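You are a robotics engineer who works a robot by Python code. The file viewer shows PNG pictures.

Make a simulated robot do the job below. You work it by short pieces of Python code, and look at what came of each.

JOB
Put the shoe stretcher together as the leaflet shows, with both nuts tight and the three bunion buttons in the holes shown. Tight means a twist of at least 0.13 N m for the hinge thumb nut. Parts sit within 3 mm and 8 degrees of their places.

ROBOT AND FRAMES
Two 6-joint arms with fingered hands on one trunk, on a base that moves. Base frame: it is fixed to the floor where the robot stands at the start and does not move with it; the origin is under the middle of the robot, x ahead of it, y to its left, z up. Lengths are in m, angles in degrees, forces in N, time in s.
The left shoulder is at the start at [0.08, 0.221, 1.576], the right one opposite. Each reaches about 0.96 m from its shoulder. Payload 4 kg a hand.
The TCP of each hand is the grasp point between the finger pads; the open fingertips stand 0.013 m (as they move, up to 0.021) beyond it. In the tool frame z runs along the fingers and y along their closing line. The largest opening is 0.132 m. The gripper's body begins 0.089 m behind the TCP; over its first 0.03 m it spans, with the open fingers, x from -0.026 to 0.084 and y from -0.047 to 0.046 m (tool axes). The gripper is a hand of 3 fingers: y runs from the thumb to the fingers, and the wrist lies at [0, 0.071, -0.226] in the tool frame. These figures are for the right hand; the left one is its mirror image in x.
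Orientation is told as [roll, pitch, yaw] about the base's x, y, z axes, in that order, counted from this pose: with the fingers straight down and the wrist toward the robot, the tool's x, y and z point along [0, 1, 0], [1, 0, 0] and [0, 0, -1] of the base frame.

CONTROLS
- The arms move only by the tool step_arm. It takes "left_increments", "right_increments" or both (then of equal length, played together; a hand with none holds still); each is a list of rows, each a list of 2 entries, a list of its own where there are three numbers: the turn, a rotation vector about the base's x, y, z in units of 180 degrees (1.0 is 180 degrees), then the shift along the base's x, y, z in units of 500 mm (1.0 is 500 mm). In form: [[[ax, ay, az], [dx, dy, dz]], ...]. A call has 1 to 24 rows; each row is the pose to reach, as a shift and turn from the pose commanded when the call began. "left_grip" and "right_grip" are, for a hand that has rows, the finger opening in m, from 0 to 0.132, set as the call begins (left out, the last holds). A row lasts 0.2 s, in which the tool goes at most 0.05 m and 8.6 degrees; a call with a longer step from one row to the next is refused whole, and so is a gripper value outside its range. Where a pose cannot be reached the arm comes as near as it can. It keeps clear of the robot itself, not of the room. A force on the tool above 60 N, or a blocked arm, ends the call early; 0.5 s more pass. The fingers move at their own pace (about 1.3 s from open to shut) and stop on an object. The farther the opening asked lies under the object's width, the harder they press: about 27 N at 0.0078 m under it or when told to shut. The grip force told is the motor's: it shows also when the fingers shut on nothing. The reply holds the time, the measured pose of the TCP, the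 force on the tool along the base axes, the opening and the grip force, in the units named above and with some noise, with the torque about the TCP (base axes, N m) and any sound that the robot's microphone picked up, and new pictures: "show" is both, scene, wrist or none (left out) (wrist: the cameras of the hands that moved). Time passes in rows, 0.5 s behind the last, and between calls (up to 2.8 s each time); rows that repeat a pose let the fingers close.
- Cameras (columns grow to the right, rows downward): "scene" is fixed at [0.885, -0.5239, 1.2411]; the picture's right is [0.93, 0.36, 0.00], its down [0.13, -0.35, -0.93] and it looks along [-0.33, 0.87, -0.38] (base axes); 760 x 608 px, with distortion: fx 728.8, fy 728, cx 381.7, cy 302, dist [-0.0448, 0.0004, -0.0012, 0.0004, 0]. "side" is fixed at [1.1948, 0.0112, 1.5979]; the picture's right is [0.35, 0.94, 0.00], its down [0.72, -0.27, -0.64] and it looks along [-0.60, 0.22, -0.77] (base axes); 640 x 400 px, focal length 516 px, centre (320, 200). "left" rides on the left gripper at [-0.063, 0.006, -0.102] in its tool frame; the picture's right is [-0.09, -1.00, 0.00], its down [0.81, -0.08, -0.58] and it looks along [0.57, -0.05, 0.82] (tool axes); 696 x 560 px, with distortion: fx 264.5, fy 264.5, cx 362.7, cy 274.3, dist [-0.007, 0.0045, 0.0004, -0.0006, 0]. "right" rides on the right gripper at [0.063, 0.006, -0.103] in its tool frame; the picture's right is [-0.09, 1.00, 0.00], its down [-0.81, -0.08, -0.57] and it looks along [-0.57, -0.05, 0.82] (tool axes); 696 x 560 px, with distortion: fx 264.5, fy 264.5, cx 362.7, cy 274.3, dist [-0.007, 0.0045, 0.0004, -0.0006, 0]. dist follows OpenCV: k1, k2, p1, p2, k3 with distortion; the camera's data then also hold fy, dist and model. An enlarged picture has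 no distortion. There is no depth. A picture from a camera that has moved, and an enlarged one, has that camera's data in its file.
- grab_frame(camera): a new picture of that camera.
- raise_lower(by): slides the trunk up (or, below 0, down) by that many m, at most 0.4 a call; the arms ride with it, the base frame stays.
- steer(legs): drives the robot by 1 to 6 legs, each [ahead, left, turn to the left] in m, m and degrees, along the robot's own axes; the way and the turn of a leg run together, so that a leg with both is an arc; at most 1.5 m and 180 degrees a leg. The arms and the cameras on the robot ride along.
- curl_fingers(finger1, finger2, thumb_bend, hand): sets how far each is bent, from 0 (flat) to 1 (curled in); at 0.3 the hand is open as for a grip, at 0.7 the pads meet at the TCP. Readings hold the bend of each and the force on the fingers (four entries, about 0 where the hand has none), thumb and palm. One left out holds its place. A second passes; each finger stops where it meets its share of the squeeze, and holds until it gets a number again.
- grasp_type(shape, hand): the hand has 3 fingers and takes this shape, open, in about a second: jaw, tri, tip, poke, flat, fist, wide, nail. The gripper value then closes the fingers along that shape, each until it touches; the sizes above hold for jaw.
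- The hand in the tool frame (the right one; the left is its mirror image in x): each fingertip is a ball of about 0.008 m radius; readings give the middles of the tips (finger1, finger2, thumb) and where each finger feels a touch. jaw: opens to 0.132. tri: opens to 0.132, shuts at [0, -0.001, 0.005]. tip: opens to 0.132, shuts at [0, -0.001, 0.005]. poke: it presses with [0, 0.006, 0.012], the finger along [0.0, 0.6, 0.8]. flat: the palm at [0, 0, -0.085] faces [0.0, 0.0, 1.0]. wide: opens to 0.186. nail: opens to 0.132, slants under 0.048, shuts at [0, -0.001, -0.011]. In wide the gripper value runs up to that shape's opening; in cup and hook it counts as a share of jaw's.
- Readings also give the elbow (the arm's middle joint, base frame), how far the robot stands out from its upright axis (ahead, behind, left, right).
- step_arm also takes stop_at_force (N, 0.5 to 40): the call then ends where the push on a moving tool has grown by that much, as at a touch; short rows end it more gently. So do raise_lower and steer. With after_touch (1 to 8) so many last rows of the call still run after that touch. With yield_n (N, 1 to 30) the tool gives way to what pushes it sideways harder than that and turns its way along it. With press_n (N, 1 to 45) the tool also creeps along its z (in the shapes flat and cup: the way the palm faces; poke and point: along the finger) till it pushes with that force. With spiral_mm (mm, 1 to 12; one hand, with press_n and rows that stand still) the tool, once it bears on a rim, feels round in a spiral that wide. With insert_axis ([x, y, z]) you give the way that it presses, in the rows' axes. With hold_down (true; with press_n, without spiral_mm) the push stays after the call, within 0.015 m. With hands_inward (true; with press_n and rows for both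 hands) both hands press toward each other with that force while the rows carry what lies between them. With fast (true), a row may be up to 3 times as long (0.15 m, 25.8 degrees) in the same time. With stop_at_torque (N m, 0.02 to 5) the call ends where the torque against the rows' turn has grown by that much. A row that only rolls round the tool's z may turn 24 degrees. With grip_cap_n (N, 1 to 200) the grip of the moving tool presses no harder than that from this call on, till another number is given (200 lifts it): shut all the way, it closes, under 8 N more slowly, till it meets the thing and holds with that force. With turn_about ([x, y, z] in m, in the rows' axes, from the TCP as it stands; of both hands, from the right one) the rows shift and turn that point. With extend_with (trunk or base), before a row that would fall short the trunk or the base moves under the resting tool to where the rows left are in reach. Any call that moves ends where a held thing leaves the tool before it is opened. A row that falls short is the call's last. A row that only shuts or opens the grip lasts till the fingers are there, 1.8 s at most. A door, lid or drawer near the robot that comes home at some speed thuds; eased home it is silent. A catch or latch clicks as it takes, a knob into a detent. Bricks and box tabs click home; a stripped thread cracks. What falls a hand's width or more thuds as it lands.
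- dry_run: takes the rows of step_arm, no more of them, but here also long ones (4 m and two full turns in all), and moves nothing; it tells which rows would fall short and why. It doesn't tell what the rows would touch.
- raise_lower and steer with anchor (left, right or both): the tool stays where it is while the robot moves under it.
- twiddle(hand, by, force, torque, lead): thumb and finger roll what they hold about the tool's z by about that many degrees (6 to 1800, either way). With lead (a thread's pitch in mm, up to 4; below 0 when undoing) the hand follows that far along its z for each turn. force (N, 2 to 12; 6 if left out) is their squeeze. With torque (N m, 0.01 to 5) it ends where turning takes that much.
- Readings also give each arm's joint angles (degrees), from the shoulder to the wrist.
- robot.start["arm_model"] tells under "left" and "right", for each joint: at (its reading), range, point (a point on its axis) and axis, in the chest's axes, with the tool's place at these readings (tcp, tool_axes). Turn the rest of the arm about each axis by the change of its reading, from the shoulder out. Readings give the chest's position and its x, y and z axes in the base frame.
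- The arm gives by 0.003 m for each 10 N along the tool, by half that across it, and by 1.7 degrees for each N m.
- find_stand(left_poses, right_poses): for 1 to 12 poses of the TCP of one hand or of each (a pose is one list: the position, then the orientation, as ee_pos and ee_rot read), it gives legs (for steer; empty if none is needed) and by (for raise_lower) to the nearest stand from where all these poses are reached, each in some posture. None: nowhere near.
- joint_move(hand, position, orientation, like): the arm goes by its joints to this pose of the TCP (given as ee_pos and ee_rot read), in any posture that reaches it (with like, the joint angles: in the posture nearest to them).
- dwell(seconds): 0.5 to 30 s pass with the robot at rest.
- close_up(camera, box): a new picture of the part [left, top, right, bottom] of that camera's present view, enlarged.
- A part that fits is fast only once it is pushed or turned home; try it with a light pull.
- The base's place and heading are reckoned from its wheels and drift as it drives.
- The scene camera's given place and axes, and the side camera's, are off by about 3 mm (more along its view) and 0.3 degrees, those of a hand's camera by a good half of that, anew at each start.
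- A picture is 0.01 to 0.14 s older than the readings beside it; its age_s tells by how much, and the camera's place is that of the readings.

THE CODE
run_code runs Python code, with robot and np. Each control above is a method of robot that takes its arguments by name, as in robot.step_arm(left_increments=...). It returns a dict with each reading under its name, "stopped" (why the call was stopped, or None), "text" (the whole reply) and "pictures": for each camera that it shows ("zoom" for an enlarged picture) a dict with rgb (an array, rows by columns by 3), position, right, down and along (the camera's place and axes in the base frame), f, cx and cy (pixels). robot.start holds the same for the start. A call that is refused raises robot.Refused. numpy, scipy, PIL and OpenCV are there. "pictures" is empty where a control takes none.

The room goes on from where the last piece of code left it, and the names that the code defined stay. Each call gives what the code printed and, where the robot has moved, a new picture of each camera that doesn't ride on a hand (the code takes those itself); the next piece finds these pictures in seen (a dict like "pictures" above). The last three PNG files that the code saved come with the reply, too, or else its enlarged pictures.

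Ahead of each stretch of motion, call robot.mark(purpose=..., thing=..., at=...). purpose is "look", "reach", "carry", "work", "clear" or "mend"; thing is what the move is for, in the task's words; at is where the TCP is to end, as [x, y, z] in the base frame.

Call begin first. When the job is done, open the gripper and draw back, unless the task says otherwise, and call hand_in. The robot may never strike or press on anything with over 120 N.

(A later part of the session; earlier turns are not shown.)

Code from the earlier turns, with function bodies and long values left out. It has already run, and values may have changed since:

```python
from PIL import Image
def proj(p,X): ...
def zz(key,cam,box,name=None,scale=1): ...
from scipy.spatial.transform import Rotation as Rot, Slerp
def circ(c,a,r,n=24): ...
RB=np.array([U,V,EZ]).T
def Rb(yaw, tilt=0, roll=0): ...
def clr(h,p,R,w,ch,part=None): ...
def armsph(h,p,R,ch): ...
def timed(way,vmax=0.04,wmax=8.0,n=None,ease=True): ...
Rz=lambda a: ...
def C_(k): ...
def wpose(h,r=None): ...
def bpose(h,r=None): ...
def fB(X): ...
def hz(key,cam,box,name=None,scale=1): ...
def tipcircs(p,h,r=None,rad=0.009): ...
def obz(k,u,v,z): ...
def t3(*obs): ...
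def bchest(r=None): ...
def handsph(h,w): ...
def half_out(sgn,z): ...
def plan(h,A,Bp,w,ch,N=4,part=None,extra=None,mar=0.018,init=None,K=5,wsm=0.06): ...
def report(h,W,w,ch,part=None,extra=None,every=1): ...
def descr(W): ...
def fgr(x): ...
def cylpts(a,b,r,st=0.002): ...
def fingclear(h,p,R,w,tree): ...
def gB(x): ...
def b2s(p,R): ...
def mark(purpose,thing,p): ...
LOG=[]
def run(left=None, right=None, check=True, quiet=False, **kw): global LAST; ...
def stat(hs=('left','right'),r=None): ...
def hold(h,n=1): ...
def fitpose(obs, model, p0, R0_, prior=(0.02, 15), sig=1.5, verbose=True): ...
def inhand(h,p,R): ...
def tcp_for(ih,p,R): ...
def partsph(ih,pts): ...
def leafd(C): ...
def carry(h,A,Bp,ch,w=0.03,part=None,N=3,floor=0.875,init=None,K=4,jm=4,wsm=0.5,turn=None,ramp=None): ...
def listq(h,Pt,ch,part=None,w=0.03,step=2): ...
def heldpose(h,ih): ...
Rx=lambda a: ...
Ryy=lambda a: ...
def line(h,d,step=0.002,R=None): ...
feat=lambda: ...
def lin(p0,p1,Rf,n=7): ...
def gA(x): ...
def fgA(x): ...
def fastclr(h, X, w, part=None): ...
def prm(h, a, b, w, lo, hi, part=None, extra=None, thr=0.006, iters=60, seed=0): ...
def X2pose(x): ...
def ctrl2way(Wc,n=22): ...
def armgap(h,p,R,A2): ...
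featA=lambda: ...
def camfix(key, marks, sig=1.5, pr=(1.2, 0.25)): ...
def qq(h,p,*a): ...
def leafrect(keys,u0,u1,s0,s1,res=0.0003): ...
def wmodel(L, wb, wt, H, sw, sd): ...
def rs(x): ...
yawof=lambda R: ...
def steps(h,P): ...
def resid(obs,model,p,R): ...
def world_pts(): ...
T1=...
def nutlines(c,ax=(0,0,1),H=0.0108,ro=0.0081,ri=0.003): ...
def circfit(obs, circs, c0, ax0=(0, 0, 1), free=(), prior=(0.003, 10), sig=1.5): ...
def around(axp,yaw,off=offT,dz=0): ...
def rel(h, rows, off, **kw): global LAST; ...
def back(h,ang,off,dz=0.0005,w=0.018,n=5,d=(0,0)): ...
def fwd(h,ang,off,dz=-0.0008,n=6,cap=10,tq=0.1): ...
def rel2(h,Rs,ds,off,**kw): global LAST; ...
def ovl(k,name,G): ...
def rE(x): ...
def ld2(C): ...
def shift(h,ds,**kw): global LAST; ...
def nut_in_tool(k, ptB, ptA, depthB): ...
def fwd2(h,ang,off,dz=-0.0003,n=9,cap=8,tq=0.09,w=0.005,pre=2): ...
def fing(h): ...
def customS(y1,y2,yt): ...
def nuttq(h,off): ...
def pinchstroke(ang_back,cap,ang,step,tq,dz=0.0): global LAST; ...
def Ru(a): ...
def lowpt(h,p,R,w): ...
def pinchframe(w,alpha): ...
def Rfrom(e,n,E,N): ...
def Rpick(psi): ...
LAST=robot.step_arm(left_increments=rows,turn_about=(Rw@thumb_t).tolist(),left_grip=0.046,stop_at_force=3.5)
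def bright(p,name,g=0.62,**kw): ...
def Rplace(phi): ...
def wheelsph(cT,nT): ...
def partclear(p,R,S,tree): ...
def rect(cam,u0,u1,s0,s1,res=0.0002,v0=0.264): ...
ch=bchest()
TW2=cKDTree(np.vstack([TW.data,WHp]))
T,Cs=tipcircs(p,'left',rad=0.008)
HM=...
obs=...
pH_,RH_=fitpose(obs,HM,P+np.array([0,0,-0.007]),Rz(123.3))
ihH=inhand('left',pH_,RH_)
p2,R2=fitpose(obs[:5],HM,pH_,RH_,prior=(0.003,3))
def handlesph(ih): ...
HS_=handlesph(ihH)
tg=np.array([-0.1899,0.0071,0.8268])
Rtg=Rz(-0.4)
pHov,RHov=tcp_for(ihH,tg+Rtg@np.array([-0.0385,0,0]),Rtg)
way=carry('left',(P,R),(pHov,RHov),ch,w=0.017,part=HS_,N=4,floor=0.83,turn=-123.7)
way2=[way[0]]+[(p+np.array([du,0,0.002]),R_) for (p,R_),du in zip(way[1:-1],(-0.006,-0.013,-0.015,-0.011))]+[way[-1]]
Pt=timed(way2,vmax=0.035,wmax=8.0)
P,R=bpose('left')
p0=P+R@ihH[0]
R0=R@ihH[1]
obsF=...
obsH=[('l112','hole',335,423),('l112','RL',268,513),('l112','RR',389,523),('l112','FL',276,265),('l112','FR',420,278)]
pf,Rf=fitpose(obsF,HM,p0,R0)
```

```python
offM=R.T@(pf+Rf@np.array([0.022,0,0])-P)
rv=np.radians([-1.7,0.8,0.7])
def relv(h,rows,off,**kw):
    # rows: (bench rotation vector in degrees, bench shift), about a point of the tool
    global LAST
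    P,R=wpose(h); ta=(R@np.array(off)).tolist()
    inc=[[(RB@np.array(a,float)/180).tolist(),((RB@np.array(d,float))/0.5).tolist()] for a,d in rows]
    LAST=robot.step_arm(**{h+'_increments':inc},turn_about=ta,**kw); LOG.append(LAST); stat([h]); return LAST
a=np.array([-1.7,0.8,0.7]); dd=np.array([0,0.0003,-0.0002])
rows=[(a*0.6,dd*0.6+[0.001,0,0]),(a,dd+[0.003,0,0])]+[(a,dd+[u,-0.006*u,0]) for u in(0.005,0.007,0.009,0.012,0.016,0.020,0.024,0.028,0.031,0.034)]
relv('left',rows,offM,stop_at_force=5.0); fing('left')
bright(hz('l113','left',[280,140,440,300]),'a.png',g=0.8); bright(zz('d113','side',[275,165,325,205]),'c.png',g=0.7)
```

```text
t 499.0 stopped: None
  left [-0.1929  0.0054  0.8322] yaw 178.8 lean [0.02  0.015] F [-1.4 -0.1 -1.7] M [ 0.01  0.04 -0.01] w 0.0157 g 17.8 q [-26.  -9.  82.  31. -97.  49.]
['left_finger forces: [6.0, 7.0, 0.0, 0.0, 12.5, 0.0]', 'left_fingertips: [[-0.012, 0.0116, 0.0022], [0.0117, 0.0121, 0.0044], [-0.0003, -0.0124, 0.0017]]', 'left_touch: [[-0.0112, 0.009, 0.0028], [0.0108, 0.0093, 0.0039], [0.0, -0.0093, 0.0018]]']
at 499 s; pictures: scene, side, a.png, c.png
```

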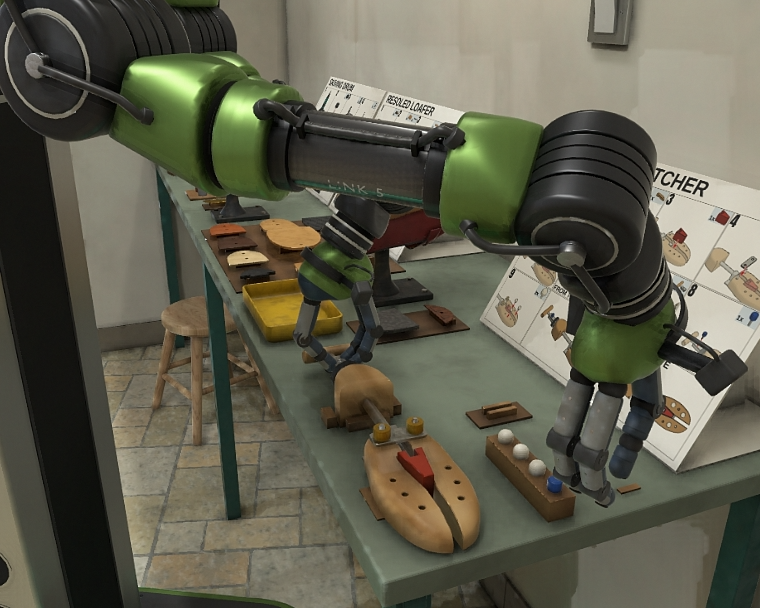

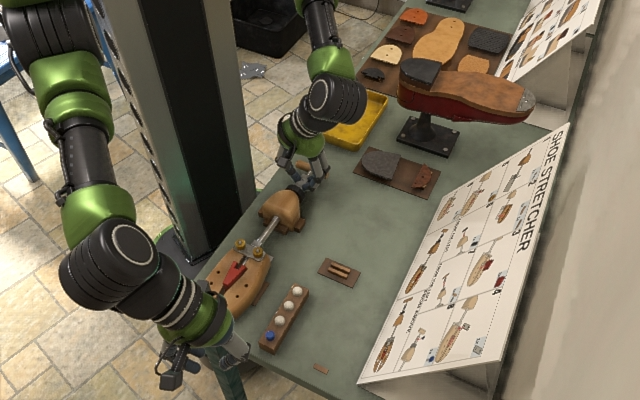

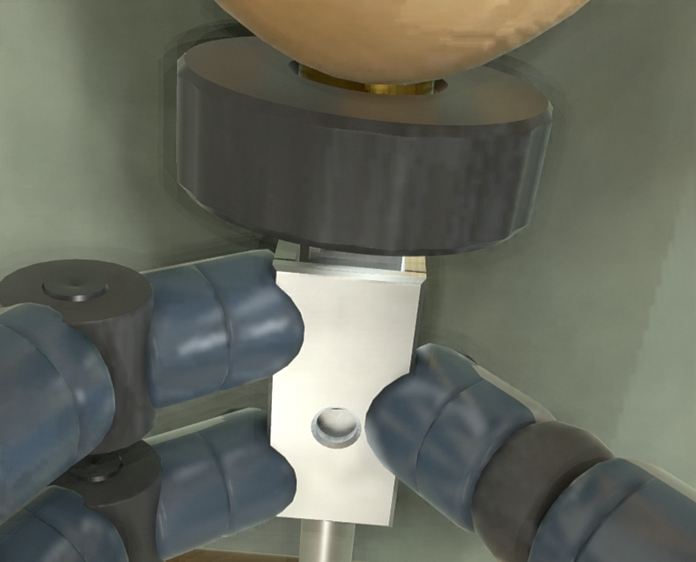

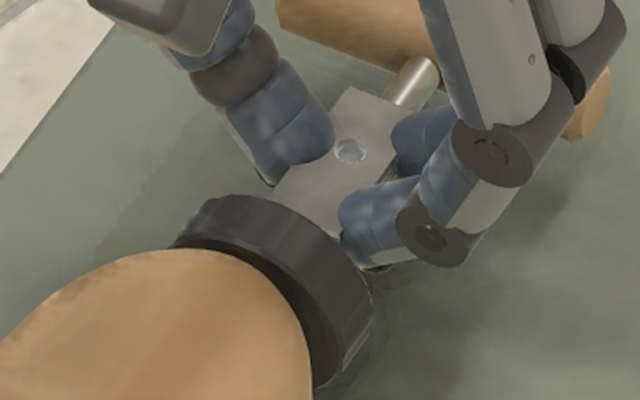

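```python
import types,builtins
used={}
def names(co):
    s=set(co.co_names)
    for c in co.co_consts:
        if isinstance(c,types.CodeType): s|=names(c)
    return s
G=globals()
for k,f in list(G.items()):
    if isinstance(f,types.FunctionType) and f.__globals__ is G:
        for n in names(f.__code__):
            if n in G and not callable(G[n]) and not isinstance(G[n],types.ModuleType): used.setdefault(n,[]).append(k)
for n,v in used.items(): print(n,type(G[n]).__name__,v[:6])
R0=np.array([[0,1,0],[1,0,0],[0,0,-1.]])
stat(['left','right'])
```

```text
robot Robot ['cu', 'mark', 'run', 'rel', 'rel2', 'shift']
T list ['rect', 'R2rpy', 'chest_of', 'ik', 'f', 'clear_hand']
RB ndarray ['rect', 'f', 'bpose', 'fB', 'bchest', 'b2s']
Z dict ['zz', 'camof', 'shotid', 'C_', 'adjust', 'camfix']
U ndarray ['toB', 'frB', 'onu']
V ndarray ['toB', 'frB', 'onu']
O ndarray ['toB', 'frB', 'fB']
EZ ndarray ['toB', 'frB']
R0 ndarray ['rpy2R', 'R2rpy']
_AM dict ['fk', 'ik', 'margin', 'ik_all', 'ik_best', 'ika']
JI list ['qof']
r_ OptimizeResult ['ik', 'clear_hand', 'clr', 'dense_path', 'timed', 'adjust']
CAL dict ['f', 's2w', 'w2s', 'corr', 'adjust', 'wpose']
ST int ['f', 'wpose', 'hz', 'bchest', 'b2s', 'mark']
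LAST dict ['f', 'pose', 'leg_to', 'tipcircs', 'bchest', 'run']
Pc ndarray ['ontool']
R ndarray ['ontool']
ZT float ['clear_hand', 'prm']
TREES dict ['clear_hand']
SDF ndarray ['sdf']
_HS dict ['clr', 'plan']
OFF ndarray ['leg_to']
ang float64 ['leg_to']
D0 dict ['camof']
S0 dict ['camof']
OBS list ['ob', 'adjust']
TIPS dict ['tipob', 'adjust']
PIV ndarray ['s2w', 'w2s']
STAND dict ['C_', 'adjust', 'hz', 'camfix']
NOISE dict ['C_', 'adjust', 'camfix']
M dict ['adjust']
x int ['adjust', 'plan', 'fitpose', 'carry', 'camfix', 'circfit']
hy ndarray ['half_pts', 'half_out']
hx ndarray ['half_pts', 'half_out']
hingeB ndarray ['gB']
outB ndarray ['gB']
dirB ndarray ['gB']
ch tuple ['fgr', 'fgA', 'armgap', 'qq']
LOG list ['run', 'rel', 'rel2', 'shift', 'pinchstroke', 'relv']
Rpb ndarray ['feat']
pA ndarray ['feat', 'featA']
HL dict ['feat']
pb ndarray ['feat']
pB ndarray ['feat', 'featA']
hingeA ndarray ['gA']
HLA dict ['featA']
Rpa ndarray ['featA']
pa ndarray ['featA']
ow list ['rs']
cams dict ['rs']
obsE list ['rE']
uE float64 ['ld2']
v0 float64 ['ld2']
sl float64 ['ld2']
offP tuple ['pinchstroke']
T1 cKDTree ['lowpt']
chx tuple ['lowpt']
eW ndarray ['Rpick']
nW ndarray ['Rpick']
nT ndarray ['Rplace']
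eT ndarray ['Rplace']
t 499.0 stopped: None
  left [-0.1929  0.0054  0.8322] yaw 89.7 lean [-0.016 -0.016] F [-1.4 -0.1 -1.7] M [ 0.01  0.04 -0.01] w 0.0157 g 17.8 q [-26.  -9.  82.  31. -97.  49.]
  right [0.2165 0.0831 0.9146] yaw -70.3 lean [-0.008  0.003] F [-0.1  0.6 -0.6] M [-0.03 -0.   -0.01] w 0.0234 g 0.0 q [ 13.   8.  77.  37. -67. 110.]
at 499 s; pictures: none, as the robot has not moved
```

```python
print('socket hole now',obz('d113',350,150,0.8333))
shift('left',[(0.0015,0,-0.0003),(0.003,0,-0.0005),(0.0045,0,-0.0005)],stop_at_force=5.0); fing('left')
bright(hz('l114','left',[320,215,400,285]),'a.png',g=0.9); bright(zz('d114','side',[285,172,317,196]),'c.png',g=0.7)
bright(hz('l114b','left',[280,140,440,300]),'b.png',g=0.8)
```

```text
socket hole now [-0.1941  0.0071  0.8333]
t 500.1 stopped: None
  left [-0.1881  0.0057  0.8325] yaw 89.7 lean [-0.016 -0.016] F [ 0.7 -0.9 -1.3] M [ 0.03 -0.01 -0.03] w 0.0158 g 18.1 q [-26.  -9.  81.  31. -96.  50.]
['left_finger forces: [5.8, 7.2, 0.0, 0.0, 13.0, 0.0]', 'left_fingertips: [[-0.012, 0.0116, 0.0022], [0.0117, 0.0121, 0.0044], [-0.0003, -0.0124, 0.0017]]', 'left_touch: [[-0.0124, 0.0078, 0.0028], [0.0111, 0.0092, 0.0028], [-0.0004, -0.0085, 0.0024]]']
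at 500 s; pictures: scene, side, a.png, c.png, b.png
```

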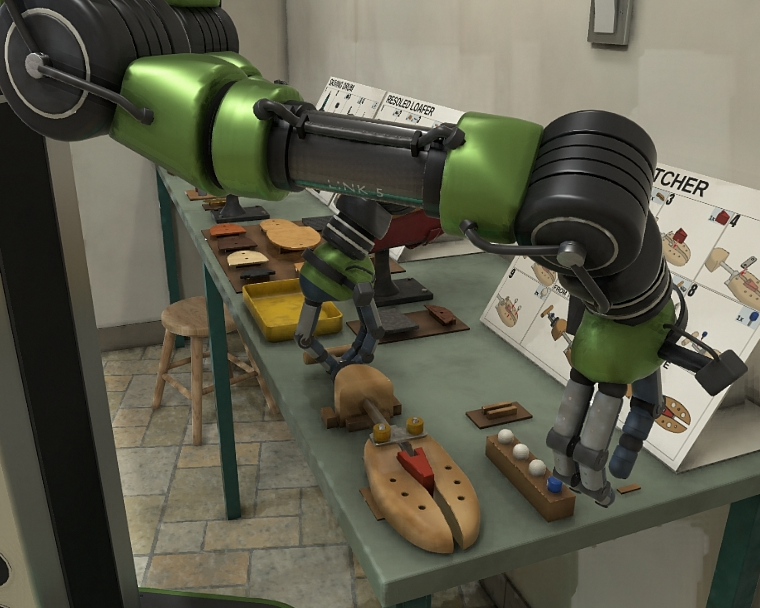

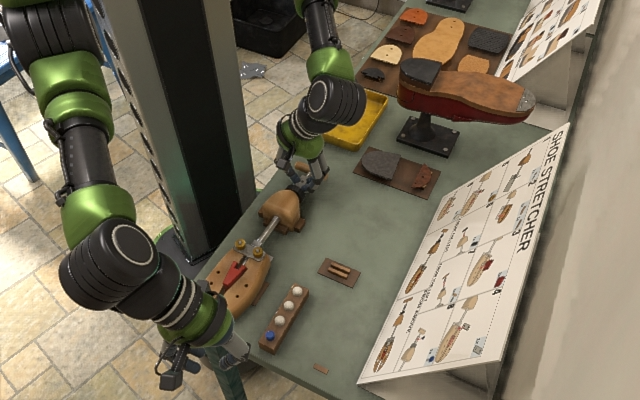

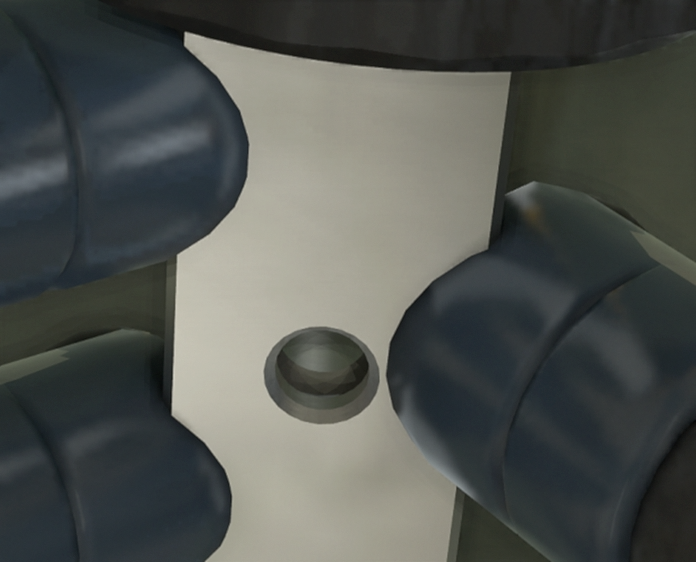

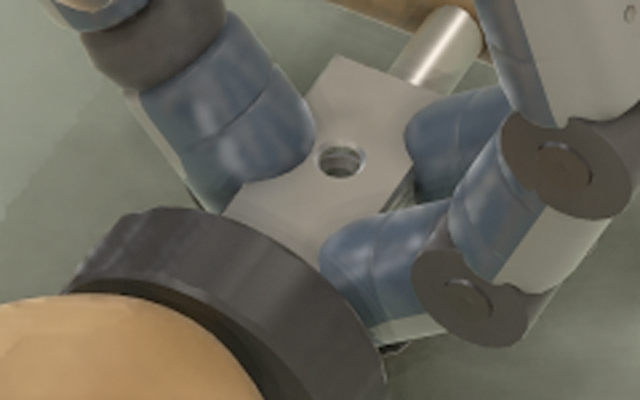

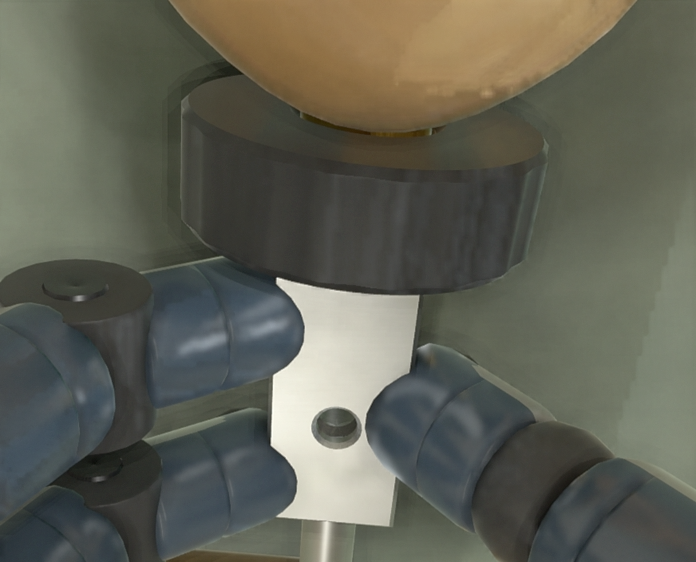

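```python
hs=obz('d114',341,160,0.8333); print('socket hole (side)',hs)
h1=obz('l114',321.5,375,0.8333); print('hand',h1, 'r',np.linalg.norm(obz('l114',264,372,0.8333)-obz('l114',379,378,0.8333))/2)
# tang hole shape from the earlier picture
t0=obz('l112',356,115,0.8298); print('tang chamfer r',np.linalg.norm(obz('l112',322,113,0.8298)-obz('l112',390,117,0.8298))/2,'bore r',np.linalg.norm(obz('l112',331,108,0.8285)-obz('l112',383,112,0.8285))/2)
cam=C_('l114')
L=[circ(fB(h1+[0,0,-dz]),[0,0,1],r) for dz,r in((0,0.0032),(0.0048,0.0029))]
bright(cam,'a.png',g=0.7,lines=L,crop=(230,290,410,450),scale=4)
bright(cam,'b.png',g=0.7,crop=(230,290,410,450),scale=4)
bright(C_('l112'),'c.png',g=0.9,crop=(300,60,410,170),scale=5,lines=[circ(fB(t0+[0,0,-dz]),[0,0,1],r) for dz,r in((0,0.004),(0.0012,0.0029),(0.006,0.0029))])
```

```text
socket hole (side) [-0.19    0.0077  0.8333]
hand [-0.1905  0.0075  0.8333] r 0.0032635285618487116
tang chamfer r 0.003850841777662428 bore r 0.002974175433683145
at 500 s; pictures: a.png, b.png, c.png
```

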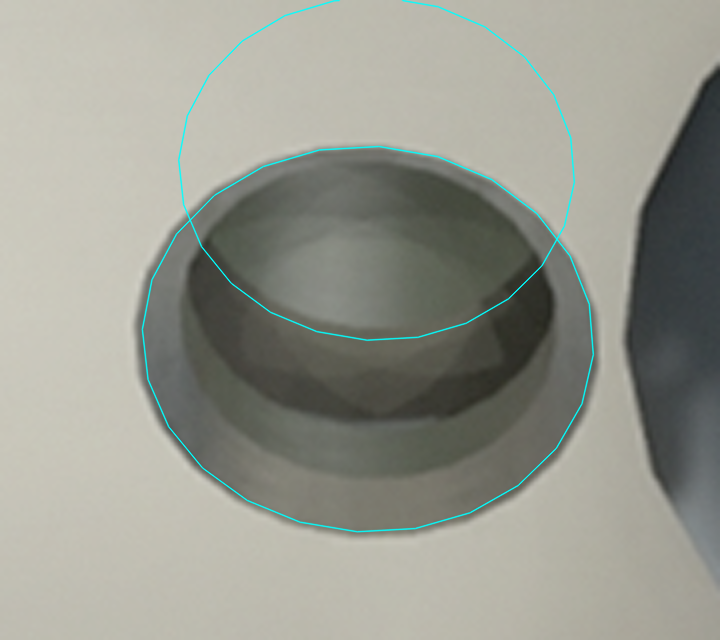

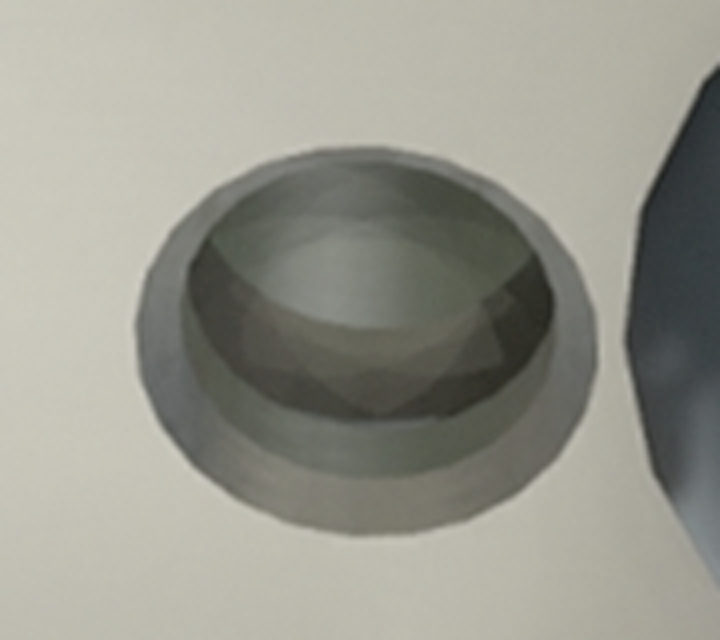

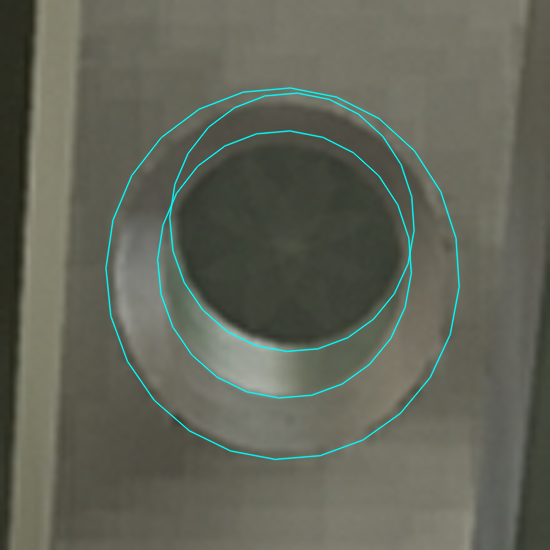

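```python
bright(zz('s115','scene',[490,420,580,510]),'a.png',g=0.8); bright(zz('d115','side',[255,280,315,350]),'b.png',g=0.8)
bright(hz('r115','right',[200,120,520,400]),'c.png',g=0.8)
```

```text
at 500 s; pictures: a.png, b.png, c.png
```

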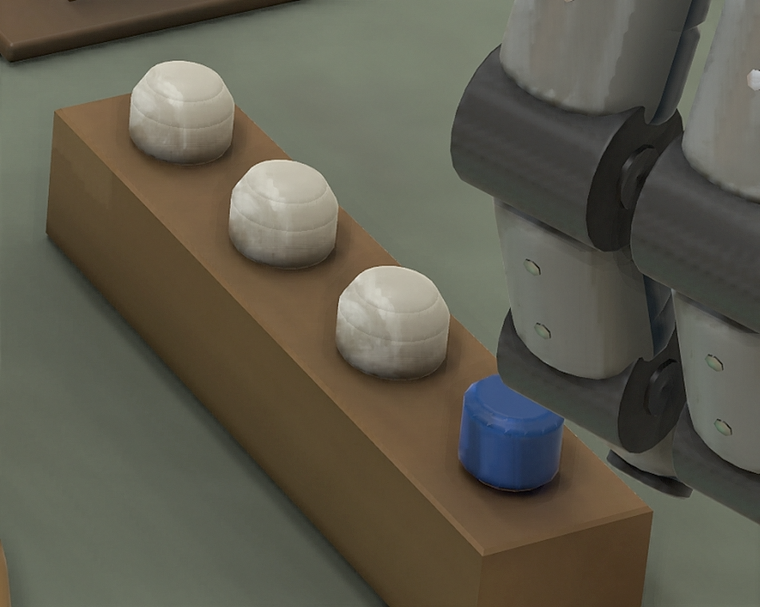

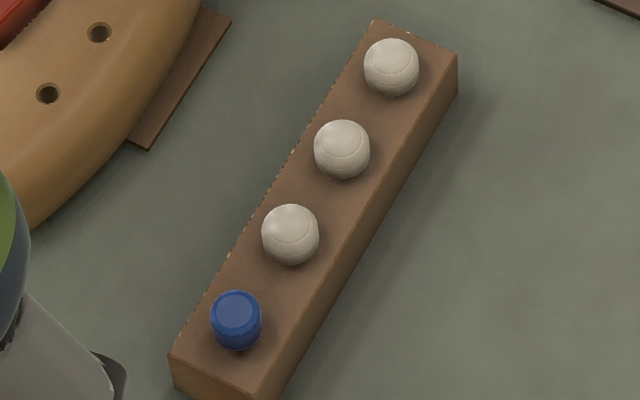

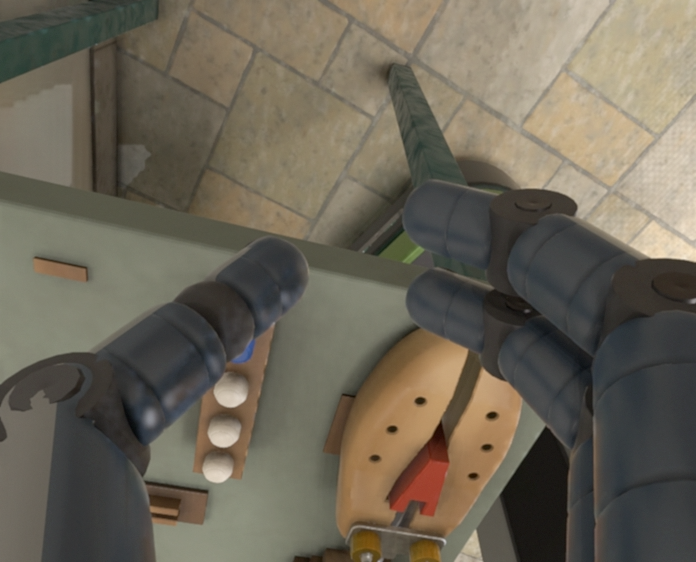

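```python
pin=t3(('s115',512,400),('d115',236,309)); print('pin top',pin)
for n,a,b in(('b1',(182,113),(391,67)),('b2',(284,213),(342,149)),('b3',(393,322),(291,234))):
    X,r=t3(('s115',*a),('d115',*b)); print(n,X,r)
cam=C_('s115'); 
def dia(key,X,wpx): c=C_(key); return wpx*((fB(X)-c['position'])@c['along'])/c['f']
print('pin dia',dia('s115',pin[0],103),dia('d115',pin[0],51),'btn dia',dia('s115',X,113),dia('d115',X,58))
print('rack corners',t3(('s115',483,553),('d115',168,355)),t3(('s115',55,110),('d115',373,19)))
zr=0.823
print('pin base front',obz('s115',512,492,zr),'b3 top',t3(('s115',393,283),('d115',291,224)))
zz('sl9','scene',[530,270,560,300],'a.png')
p=zz('dl8','side',[425,305,470,360]); im=rect(C_('dl8'),0.0,0.12,0.075,0.17,res=0.00015); Image.fromarray(im).save('b.png')
```

```text
pin top (array([0.1176, 0.1142, 0.8357]), [0.1, 0.1])
b1 [0.0288 0.1145 0.8294] [0.2, 0.2]
b2 [0.0586 0.1145 0.8295] [0.2, 0.2]
b3 [0.0884 0.1145 0.8293] [0.2, 0.2]
pin dia 0.014437514696337611 0.014047560643878724 btn dia 0.01648650887396448 0.016397224346281984
rack corners (array([0.1333, 0.1006, 0.8242]), [0.3, 0.3]) (array([0.0144, 0.1004, 0.8245]), [0.3, 0.3])
pin base front [0.1215 0.1131 0.823 ] b3 top (array([0.0879, 0.1146, 0.8354]), [0.5, 0.5])
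at 500 s; pictures: a.png, b.png
```

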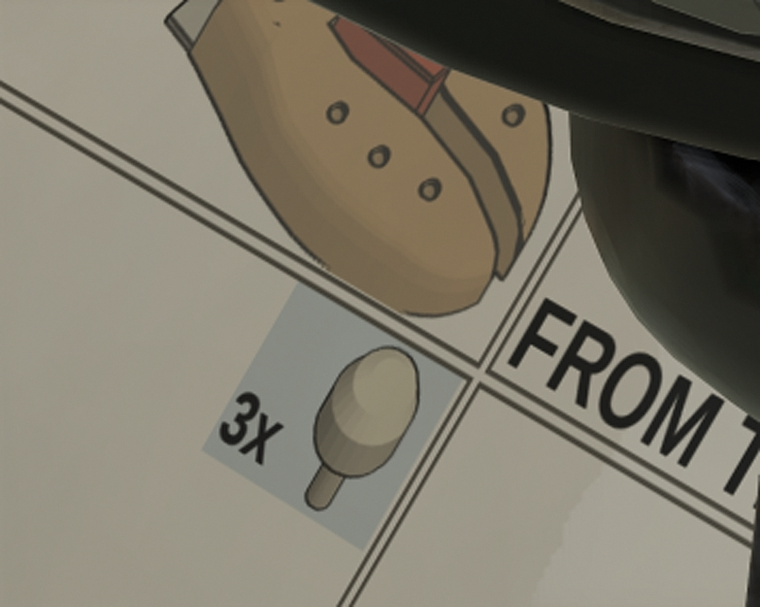

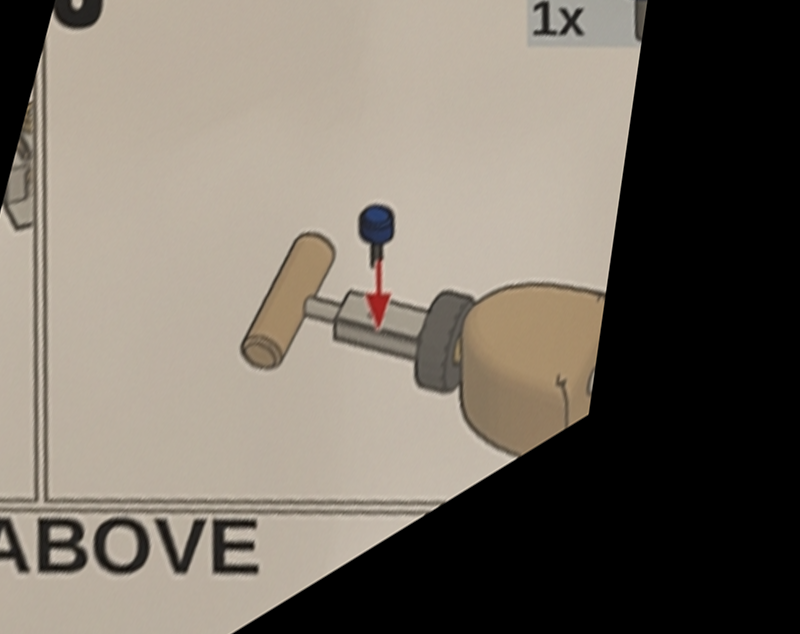

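```python
for r in LOG:
    if not isinstance(r,dict) or r.get('time',0)<250: continue
    for h in('left','right'):
        ff=r.get(h+'_finger forces')
        if ff and ff[4]>1.0 and r['time']<445:
            t=np.array(r[h+'_fingertips'])
            print(r['time'],h,r[h+'_shape'],'w',r[h+'_gripper_width'],'g',r[h+'_grasp_force'],[ff[0],ff[1],ff[4]],(t[:,1]*1e3).round(1),(t[:,2]*1e3).round(1),'z %.3f'%r[h+'_ee_pos'][2])
```

```text
259.6 right tip w 0.006 g 26.7 [12.6, 16.3, 28.2] [14.3  7.5 -3.6] [4.4 4.6 0.8] z 0.856
267.2 right tip w 0.006 g 27.7 [13.2, 16.1, 29.3] [14.3  7.5 -3.6] [4.4 4.6 0.8] z 0.856
271.8 right tip w 0.0059 g 27.2 [14.9, 18.3, 28.4] [14.3  7.9 -3.6] [4.4 4.8 0.8] z 0.855
291.9 left jaw w 0.0095 g 8.1 [4.9, 3.6, 8.3] [ 11.9  11.7 -12.7] [5.1 4.8 3.6] z 0.815
294.4 left jaw w 0.0092 g 8.4 [4.0, 3.8, 7.0] [ 11.9  11.7 -12.7] [5.1 4.8 3.6] z 1.018
299.4 left jaw w 0.0099 g 8.2 [4.7, 4.2, 7.2] [ 10.7  10.3 -11.7] [5.3 4.4 2.9] z 0.875
301.4 left jaw w 0.0074 g 8.1 [3.8, 2.9, 4.5] [ 9.4  9.1 -7.9] [3.7 4.  1.8] z 0.869
303.1 left jaw w 0.0074 g 8.3 [5.0, 5.0, 3.5] [10.5  9.1 -7.9] [4.4 4.  1.8] z 0.868
304.8 left jaw w 0.0039 g 8.4 [5.8, 5.0, 5.0] [ 9.1  9.6 -7.2] [4.6 4.8 2.5] z 0.867
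307.2 left jaw w 0.0026 g 8.6 [6.0, 4.5, 5.2] [ 9.1  8.3 -7.2] [4.6 4.6 2.5] z 0.859
311.6 left jaw w 0.0078 g 7.7 [4.5, 5.1, 7.5] [ 12.   11.6 -12.8] [4.6 5.1 4.4] z 0.857
317.8 left jaw w 0.0078 g 4.9 [4.2, 5.4, 6.6] [ 11.3  11.2 -13.8] [6.6 4.9 4. ] z 0.858
323.8 left jaw w 0.0071 g 6.1 [3.4, 5.6, 7.3] [ 12.7  12.7 -12.2] [4.8 4.8 4.3] z 0.858
330.3 left jaw w 0.0079 g 7.9 [4.6, 5.1, 8.1] [ 12.9  10.6 -12.2] [5.6 5.  3.6] z 0.857
336.4 left jaw w 0.0091 g 7.7 [4.3, 4.3, 8.7] [ 11.6  12.3 -12.1] [5.2 4.5 4.1] z 0.858
342.6 left jaw w 0.0096 g 7.5 [3.4, 5.8, 6.5] [ 10.7  10.4 -13.7] [5.7 5.5 3. ] z 0.857
348.7 left jaw w 0.0087 g 7.8 [3.4, 4.8, 7.4] [ 11.6  10.7 -13.1] [4.9 5.  4. ] z 0.858
354.6 left jaw w 0.0084 g 7.6 [3.9, 5.9, 8.0] [ 12.2  10.1 -13.3] [5.7 5.3 3.6] z 0.858
360.6 left jaw w 0.0034 g 8.2 [2.9, 2.8, 6.0] [10.9  1.9 -7.7] [5.  2.9 3. ] z 0.856
366.8 left jaw w 0.0007 g 8.0 [4.8, 7.0, 5.3] [ 8.6 -1.5 -7.8] [5.3 2.1 3.1] z 0.857
373.6 left jaw w 0.0003 g 8.0 [0.0, 3.1, 6.4] [-2.5 -6.1 -6.8] [3.1 0.4 4. ] z 0.856
381.0 left jaw w 0.0 g 7.5 [1.9, 0.3, 6.5] [-6.7  0.9 -6.2] [1.8 3.5 2.9] z 0.855
389.0 left jaw w 0.0078 g 6.2 [1.4, 4.9, 4.4] [  9.9  11.4 -11.5] [4.6 4.9 3.6] z 0.857
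395.6 left jaw w 0.0119 g 8.3 [2.8, 4.5, 5.5] [ 12.8  12.7 -12.3] [4.1 3.3 3.5] z 0.857
401.7 left jaw w 0.0119 g 8.1 [2.7, 4.2, 5.0] [ 12.8  12.  -12.8] [5.6 3.3 2.8] z 0.857
407.6 left jaw w 0.0035 g 1.4 [2.4, 4.1, 1.1] [10.3  7.3 -8.9] [6.  3.9 4.5] z 0.857
417.3 left jaw w 0.0 g 13.6 [135.1, 73.5, 3.3] [ 3.7 -1.  -4.6] [6.2 3.5 0.3] z 0.858
426.0 left fingers w 0.0162 g 13.2 [0.1, 11.4, 15.0] [22.2 15.3 -6.5] [4.3 4.1 1. ] z 0.856
428.7 left fingers w 0.0157 g 14.4 [0.0, 9.4, 18.6] [22.2 15.3 -6. ] [ 4.3  4.1 -0.1] z 0.857
432.9 left fingers w 0.0143 g 15.6 [0.1, 13.1, 17.7] [22.2 16.  -3.5] [ 4.3  3.  -1.3] z 0.855
436.2 left fingers w 0.0139 g 15.9 [0.1, 13.9, 18.0] [22.2 16.  -3.5] [ 4.3  3.  -1.3] z 0.855
438.9 left jaw w 0.0221 g 0.0 [0.0, 3.5, 5.2] [22.2 18.1 -9.2] [4.3 4.2 0.2] z 0.854
439.9 left fingers w 0.0156 g 10.8 [0.0, 9.0, 13.5] [22.2 18.4 -5.9] [4.3 4.5 1.2] z 0.854
at 500 s; pictures: none, as the robot has not moved
```

```python
ch=bchest()
for nm,p in(('pin pick',(0.1176,0.114,0.838)),('pin up',(0.1176,0.114,0.865)),('pin place',(-0.19,0.0075,0.846)),('pin hover',(-0.19,0.0075,0.866)),('b1',(0.029,0.1145,0.838)),('b1 up',(0.029,0.1145,0.865)),('B1',(0.057,0.0326,0.86)),('B3',(0.104,0.023,0.86)),('A2',(0.081,-0.021,0.86))):
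    print(nm)
    for y in(-117,-90,-63,-30,60,75,90,117,140,170,200,235,260):
        q=qq('right',p,y); print('   %d:%s'%(y,None if q is None else (q[4],q[5])),end='')
    print()
for p in((-0.33,0.0,0.90),(-0.36,-0.02,0.92),(-0.40,-0.03,0.93),(-0.33,0.02,0.93)):
    for a in((90,0),(90,-20),(120,0),(120,-20)):
        print(p,a,qq('left',p,*a),round(float(clr('left',np.array(p),Rb(*a),0.04,ch)[0].min()),3))
```

```text
pin pick
   -117:(-33, -166)   -90:(-37, 140)   -63:(-53, 105)   -30:(-73, 76)   60:None   75:None   90:None   117:(-89, -33)   140:(-85, -52)   170:(-73, -76)   200:(-54, -103)   235:(-35, -150)   260:(-33, 159)
pin up
   -117:(-38, -167)   -90:(-42, 144)   -63:(-57, 109)   -30:(-77, 80)   60:(-102, 8)   75:(-102, -4)   90:(-102, -16)   117:(-99, -38)   140:(-92, -57)   170:(-77, -80)   200:(-59, -107)   235:(-40, -153)   260:(-38, 161)
pin place
   -117:(-61, -101)   -90:(-43, -132)   -63:(-34, 177)   -30:(-48, 120)   60:(-101, 46)   75:(-106, 34)   90:(-109, 22)   117:(-112, -1)   140:(-110, -21)   170:(-102, -45)   200:(-88, -67)   235:(-66, -94)   260:(-49, -119)
pin hover
   -117:(-64, -103)   -90:(-46, -134)   -63:(-38, 177)   -30:(-51, 123)   60:(-105, 47)   75:(-110, 35)   90:(-113, 23)   117:(-116, -1)   140:(-113, -22)   170:(-105, -47)   200:(-91, -69)   235:(-69, -96)   260:(-52, -121)
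b1
   -117:(-37, -144)   -90:(-34, 161)   -63:(-47, 118)   -30:(-68, 86)   60:(-97, 16)   75:(-97, 4)   90:(-98, -7)   117:(-97, -27)   140:(-92, -45)   170:(-80, -69)   200:(-63, -93)   235:(-41, -132)   260:(-33, -178)
b1 up
   -117:(-41, -147)   -90:(-39, 163)   -63:(-51, 122)   -30:(-72, 90)   60:(-107, 17)   75:(-108, 5)   90:(-107, -8)   117:(-104, -30)   140:(-98, -49)   170:(-85, -72)   200:(-67, -97)   235:(-45, -135)   260:(-38, -178)
B1
   -117:(-38, -157)   -90:(-40, 150)   -63:(-56, 113)   -30:(-78, 84)   60:(-114, 13)   75:(-114, -1)   90:(-113, -14)   117:(-108, -37)   140:(-99, -55)   170:(-84, -77)   200:(-64, -101)   235:(-42, -143)   260:(-37, 169)
B3
   -117:(-37, -172)   -90:(-44, 137)   -63:(-61, 105)   -30:(-83, 78)   60:(-114, 6)   75:(-114, -7)   90:(-112, -20)   117:(-105, -43)   140:(-96, -60)   170:(-79, -83)   200:(-59, -109)   235:(-39, -157)   260:(-39, 154)
A2
   -117:(-36, -170)   -90:(-43, 136)   -63:(-61, 104)   -30:(-84, 77)   60:(-116, 7)   75:(-116, -7)   90:(-114, -20)   117:(-107, -42)   140:(-97, -59)   170:(-80, -81)   200:(-60, -106)   235:(-38, -154)   260:(-38, 154)
(-0.33, 0.0, 0.9) (90, 0) [-2, -26, 106, 21, -115, 32] 0.02
(-0.33, 0.0, 0.9) (90, -20) [20, -29, 105, 22, -115, 2] 0.02
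(-0.33, 0.0, 0.9) (120, 0) [6, -29, 108, 31, -104, 52] 0.02
(-0.33, 0.0, 0.9) (120, -20) [29, -36, 108, 34, -102, 20] 0.02
(-0.36, -0.02, 0.92) (90, 0) [3, -31, 112, 17, -117, 27] 0.02
(-0.36, -0.02, 0.92) (90, -20) [30, -33, 111, 15, -119, -8] 0.02
(-0.36, -0.02, 0.92) (120, 0) [14, -34, 114, 28, -109, 45] 0.02
(-0.36, -0.02, 0.92) (120, -20) [45, -39, 113, 25, -110, 7] 0.02
(-0.4, -0.03, 0.93) (90, 0) [16, -35, 116, 9, -120, 13] 0.02
(-0.4, -0.03, 0.93) (90, -20) [46, -34, 113, 3, -123, -25] 0.02
(-0.4, -0.03, 0.93) (120, 0) [30, -37, 116, 19, -115, 30] 0.02
(-0.4, -0.03, 0.93) (120, -20) [65, -38, 115, 12, -119, -13] 0.02
(-0.33, 0.02, 0.93) (90, 0) [1, -24, 110, 20, -121, 32] 0.02
(-0.33, 0.02, 0.93) (90, -20) [21, -27, 109, 23, -120, 4] 0.02
(-0.33, 0.02, 0.93) (120, 0) [8, -28, 112, 31, -110, 53] 0.02
(-0.33, 0.02, 0.93) (120, -20) [29, -35, 113, 34, -107, 23] 0.02
at 500 s; pictures: none, as the robot has not moved
```

```python
P,R=bpose('left'); mark('clear','handle',P+np.array([-0.012,0,0.045]))
shift('left',[(0,0,-0.0003),(0,0,0),(0,0,0.003),(-0.001,0,0.014),(-0.005,0,0.030),(-0.012,0,0.045)],left_grip=0.036)
bright(hz('l116','left',[290,130,420,260]),'a.png',g=0.8); bright(zz('d116','side',[280,160,330,200]),'b.png',g=0.7); bright(zz('s116','scene',[310,335,370,383]),'c.png',g=0.7)
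Rpp=Rb(90); ppp=np.array([-0.19,0.0075,0.866])
Ar,_=armsph('right',ppp,Rpp,ch); Sr=handsph('right',0.01); Ar=np.vstack([Ar,np.c_[ppp+Sr[:,:3]@Rpp.T,Sr[:,3]]])
for p in((-0.38,0.0,0.90),(-0.40,-0.01,0.90),(-0.42,-0.02,0.90),(-0.42,-0.04,0.89)):
    for a in((90,0),(105,0),(120,0),(135,0),(90,-30,0),(90,0,-12)):
        print(p,a,qq('left',p,*a),round(float(clr('left',np.array(p),Rb(*a),0.04,ch)[0].min()),3),round(armgap('left',np.array(p),Rb(*a),Ar),3))
```

```text
t 502.6 stopped: None
  left [-0.1995  0.0077  0.8765] yaw 89.7 lean [-0.019 -0.014] F [0.4 0.9 0.6] M [ 0.01 -0.01 -0.03] w 0.037 g 0.1 q [ -24.  -12.   92.   31. -104.   52.]
(-0.38, 0.0, 0.9) (90, 0) [12, -29, 107, 11, -117, 18] 0.02 0.018
(-0.38, 0.0, 0.9) (105, 0) [17, -30, 108, 18, -114, 27] 0.02 0.022
(-0.38, 0.0, 0.9) (120, 0) [23, -31, 109, 23, -111, 37] 0.02 0.034
(-0.38, 0.0, 0.9) (135, 0) [28, -33, 109, 28, -106, 46] 0.02 0.051
(-0.38, 0.0, 0.9) (90, -30, 0) [48, -26, 101, 10, -122, -30] 0.02 0.085
(-0.38, 0.0, 0.9) (90, 0, -12) [6, -36, 113, 10, -103, 21] 0.02 0.025
(-0.4, -0.01, 0.9) (90, 0) [17, -31, 108, 7, -117, 11] 0.02 0.037
(-0.4, -0.01, 0.9) (105, 0) [24, -31, 109, 13, -115, 21] 0.02 0.039
(-0.4, -0.01, 0.9) (120, 0) [30, -32, 109, 19, -112, 30] 0.02 0.049
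(-0.4, -0.01, 0.9) (135, 0) [36, -34, 110, 24, -108, 38] 0.02 0.064
(-0.4, -0.01, 0.9) (90, -30, 0) [54, -27, 101, 4, -123, -37] 0.02 0.104
(-0.4, -0.01, 0.9) (90, 0, -12) [13, -38, 113, 7, -103, 14] 0.02 0.046
(-0.42, -0.02, 0.9) (90, 0) [24, -32, 109, 3, -117, 4] 0.02 0.058
(-0.42, -0.02, 0.9) (105, 0) [31, -33, 109, 8, -116, 13] 0.02 0.059
(-0.42, -0.02, 0.9) (120, 0) [38, -34, 110, 14, -114, 21] 0.02 0.067
(-0.42, -0.02, 0.9) (135, 0) [44, -35, 110, 19, -111, 29] 0.02 0.081
(-0.42, -0.02, 0.9) (90, -30, 0) [61, -26, 101, -3, -123, -45] 0.02 0.125
(-0.42, -0.02, 0.9) (90, 0, -12) [22, -40, 114, 3, -102, 5] 0.02 0.067
(-0.42, -0.04, 0.89) (90, 0) [24, -35, 109, 3, -114, 4] 0.02 0.064
(-0.42, -0.04, 0.89) (105, 0) [31, -35, 109, 8, -113, 12] 0.02 0.06
(-0.42, -0.04, 0.89) (120, 0) [39, -36, 109, 13, -111, 19] 0.02 0.066
(-0.42, -0.04, 0.89) (135, 0) [47, -37, 109, 17, -109, 26] 0.02 0.077
(-0.42, -0.04, 0.89) (90, -30, 0) [65, -28, 100, -6, -120, -49] 0.02 0.127
(-0.42, -0.04, 0.89) (90, 0, -12) [21, -42, 113, 3, -99, 6] 0.02 0.077
at 503 s; pictures: scene, side, a.png, b.png, c.png
```

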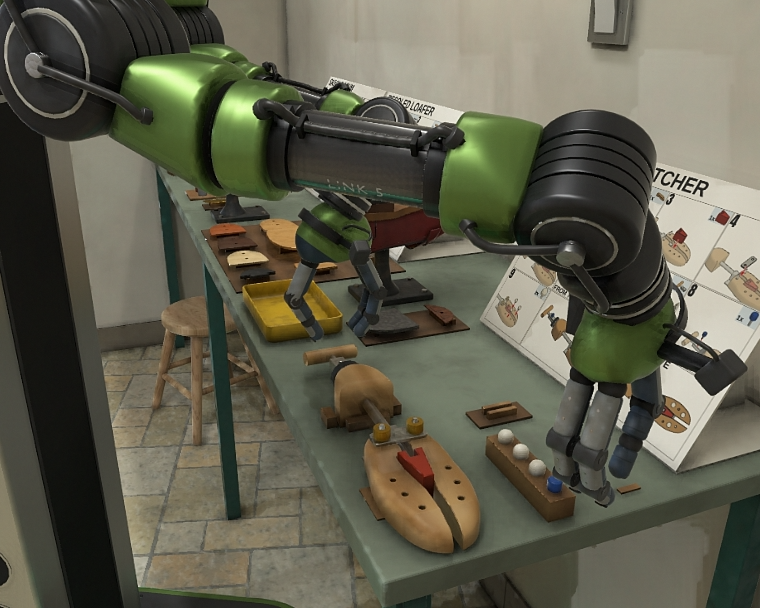

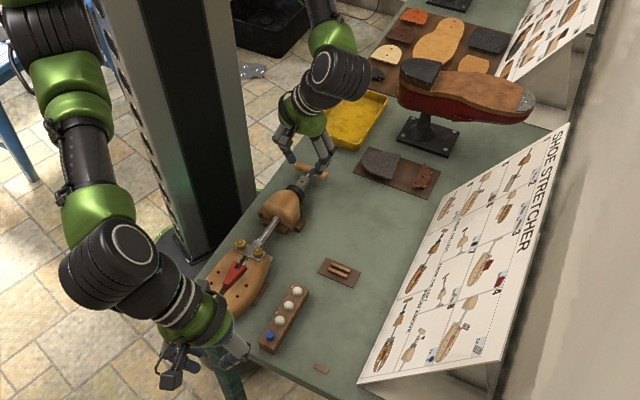

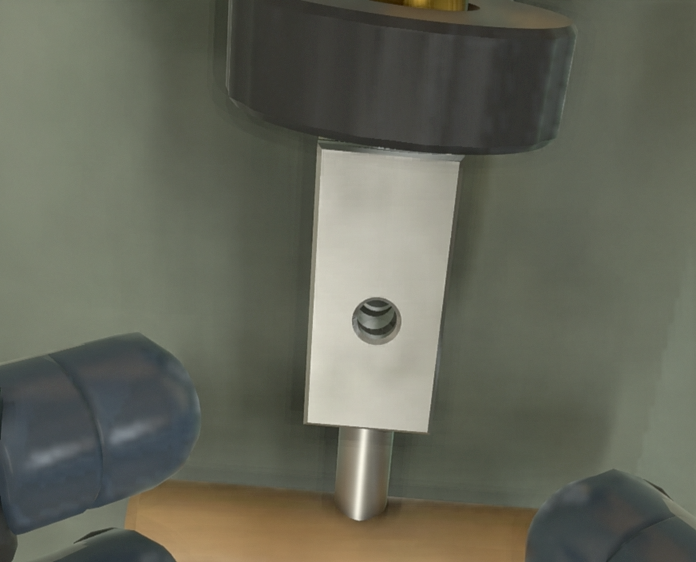

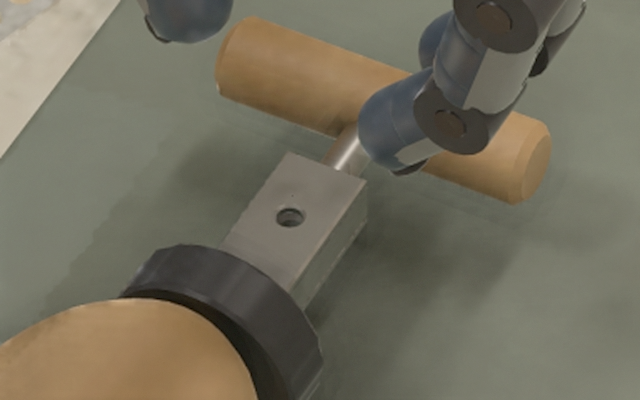

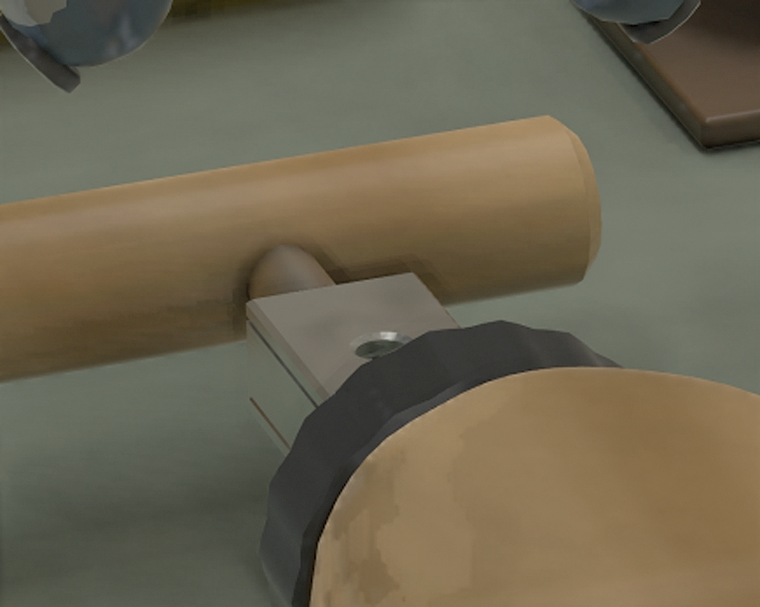

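```python
hole=t3(('s116',381,344),('d116',290,217)); print(hole, t3(('s116',381,344),('d116',290,217),('l116',376,321)))
print('rear corners',t3(('s116',253,298),('d116',287,152)),t3(('s116',412,273),('d116',365,180)))
hz('l116z','left',[345,190,380,220],'c.png')
c2=np.array([-0.006,-0.0003,0.0044])
RpP=Rb(-63); pinc=np.array([0.1176,0.1142,0.0]); ppP=pinc-RpP@c2; ppP[2]=0.8385
A=bpose('right'); hov=ppP+[0,0,0.017]
PtR=timed([A,((A[0]+hov)/2+[0,0,0.012],Rb(-66)),(hov,RpP)],vmax=0.025,wmax=6)
AL=bpose('left'); restL=(np.array([-0.42,-0.04,0.905]),Rb(90,0,-12))
PtL=timed([AL,(np.array([-0.30,-0.012,0.897]),Rb(90,0,-7)),restL],vmax=0.04,wmax=6)
n=max(len(PtR),len(PtL)); PtR=timed([A,((A[0]+hov)/2+[0,0,0.012],Rb(-66)),(hov,RpP)],vmax=0.025,wmax=6,n=n); PtL=timed([AL,(np.array([-0.30,-0.012,0.897]),Rb(90,0,-7)),restL],vmax=0.04,wmax=6,n=n)
listq('left',PtL,ch,w=0.036); listq('right',PtR,ch,w=0.026); print(steps('left',PtL),steps('right',PtR))
mark('reach','blue pin',ppP)
run(left=PtL+[PtL[-1]],right=PtR+[PtR[-1]],right_grip=0.027)
p=hz('r117','right',[280,190,440,330]); T_,Cs=tipcircs(p,'right',rad=0.008)
bright(p,'a.png',g=0.8,lines=Cs+[circ(fB([0.1176,0.1142,0.8357]),[0,0,1],0.006),circ(fB([0.1176,0.1142,0.8245]),[0,0,1],0.0071)])
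bright(zz('s117','scene',[505,430,605,510]),'b.png',g=0.7)
```

```text
(array([-0.1902,  0.0069,  0.8325]), [0.2, 0.2]) (array([-0.1899,  0.007 ,  0.8326]), [0.4, 0.1, 0.3])
rear corners (array([-0.2052, -0.0017,  0.8322]), [0.0, 0.0]) (array([-0.2061,  0.0154,  0.8316]), [0.0, 0.0])
0 [-0.215  0.005  0.88 ] yaw 90 [-0.02 -0.03] [ -23.  -14.   95.   30. -104.   51.] low 0.866 clr 0.020
2 [-0.275 -0.007  0.894] yaw 90 [-0.  -0.1] [ -19.  -24.  105.   25. -104.   47.] low 0.877 clr 0.020
4 [-0.343 -0.022  0.901] yaw 90 [-0.   -0.15] [  -9.  -34.  112.   18. -103.   36.] low 0.883 clr 0.020
6 [-0.405 -0.036  0.905] yaw 90 [-0.  -0.2] [  13.  -42.  115.    7. -101.   15.] low 0.886 clr 0.020
7 [-0.42  -0.04   0.905] yaw 90 [-0.   -0.21] [  21.  -43.  116.    3. -101.    6.] low 0.886 clr 0.020
0 [0.209 0.086 0.913] yaw -70 [-0.01  0.  ] [ 12.   8.  76.  37. -66. 110.] low 0.899 clr 0.020
2 [0.18  0.096 0.902] yaw -67 [-0.  0.] [  8.   7.  75.  37. -65. 110.] low 0.888 clr 0.020
4 [0.15  0.107 0.884] yaw -65 [-0. -0.] [  4.   7.  72.  38. -61. 110.] low 0.870 clr 0.020
6 [0.128 0.115 0.862] yaw -63 [-0. -0.] [  1.   8.  67.  39. -57. 108.] low 0.848 clr 0.020
7 [0.123 0.117 0.856] yaw -63 [-0. -0.] [  0.   8.  66.  40. -56. 107.] low 0.842 clr 0.020
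[0.035 2.12 ] [0.018 1.508]
left hand would fall short: row 8, 9 (row 8: the arm would meet the robot's body; short by 0.015 m and 1.0 degrees; no clear posture reaches the last pose from here; it does with the base 0.1 m ahead and 0.0 to the left; it does with the tool turned by [0.0, 15.0, 2.0] degrees about the base axes; with extend_with the robot looks for a place from which the rows are in reach)
left fingertips at the last pose, as now bent (base frame): [[0.378, 0.365, 0.905], [0.363, 0.383, 0.906], [0.333, 0.339, 0.896]]
right fingertips at the last pose, as now bent (base frame): [[0.844, 0.046, 0.851], [0.822, 0.054, 0.851], [0.847, 0.087, 0.852]]
Traceback (most recent call last):
  File "code248", line 13, in <module>
    run(left=PtL+[PtL[-1]],right=PtR+[PtR[-1]],right_grip=0.027)
    ~~~^^^^^^^^^^^^^^^^^^^^^^^^^^^^^^^^^^^^^^^^^^^^^^^^^^^^^^^^^
  File "code43", line 13, in run
    if 'fall short' in tx: print(tx); raise RuntimeError('not in reach')
                                      ^^^^^^^^^^^^^^^^^^^^^^^^^^^^^^^^^^
RuntimeError: not in reach
at 503 s; pictures: scene, side, c.png
```

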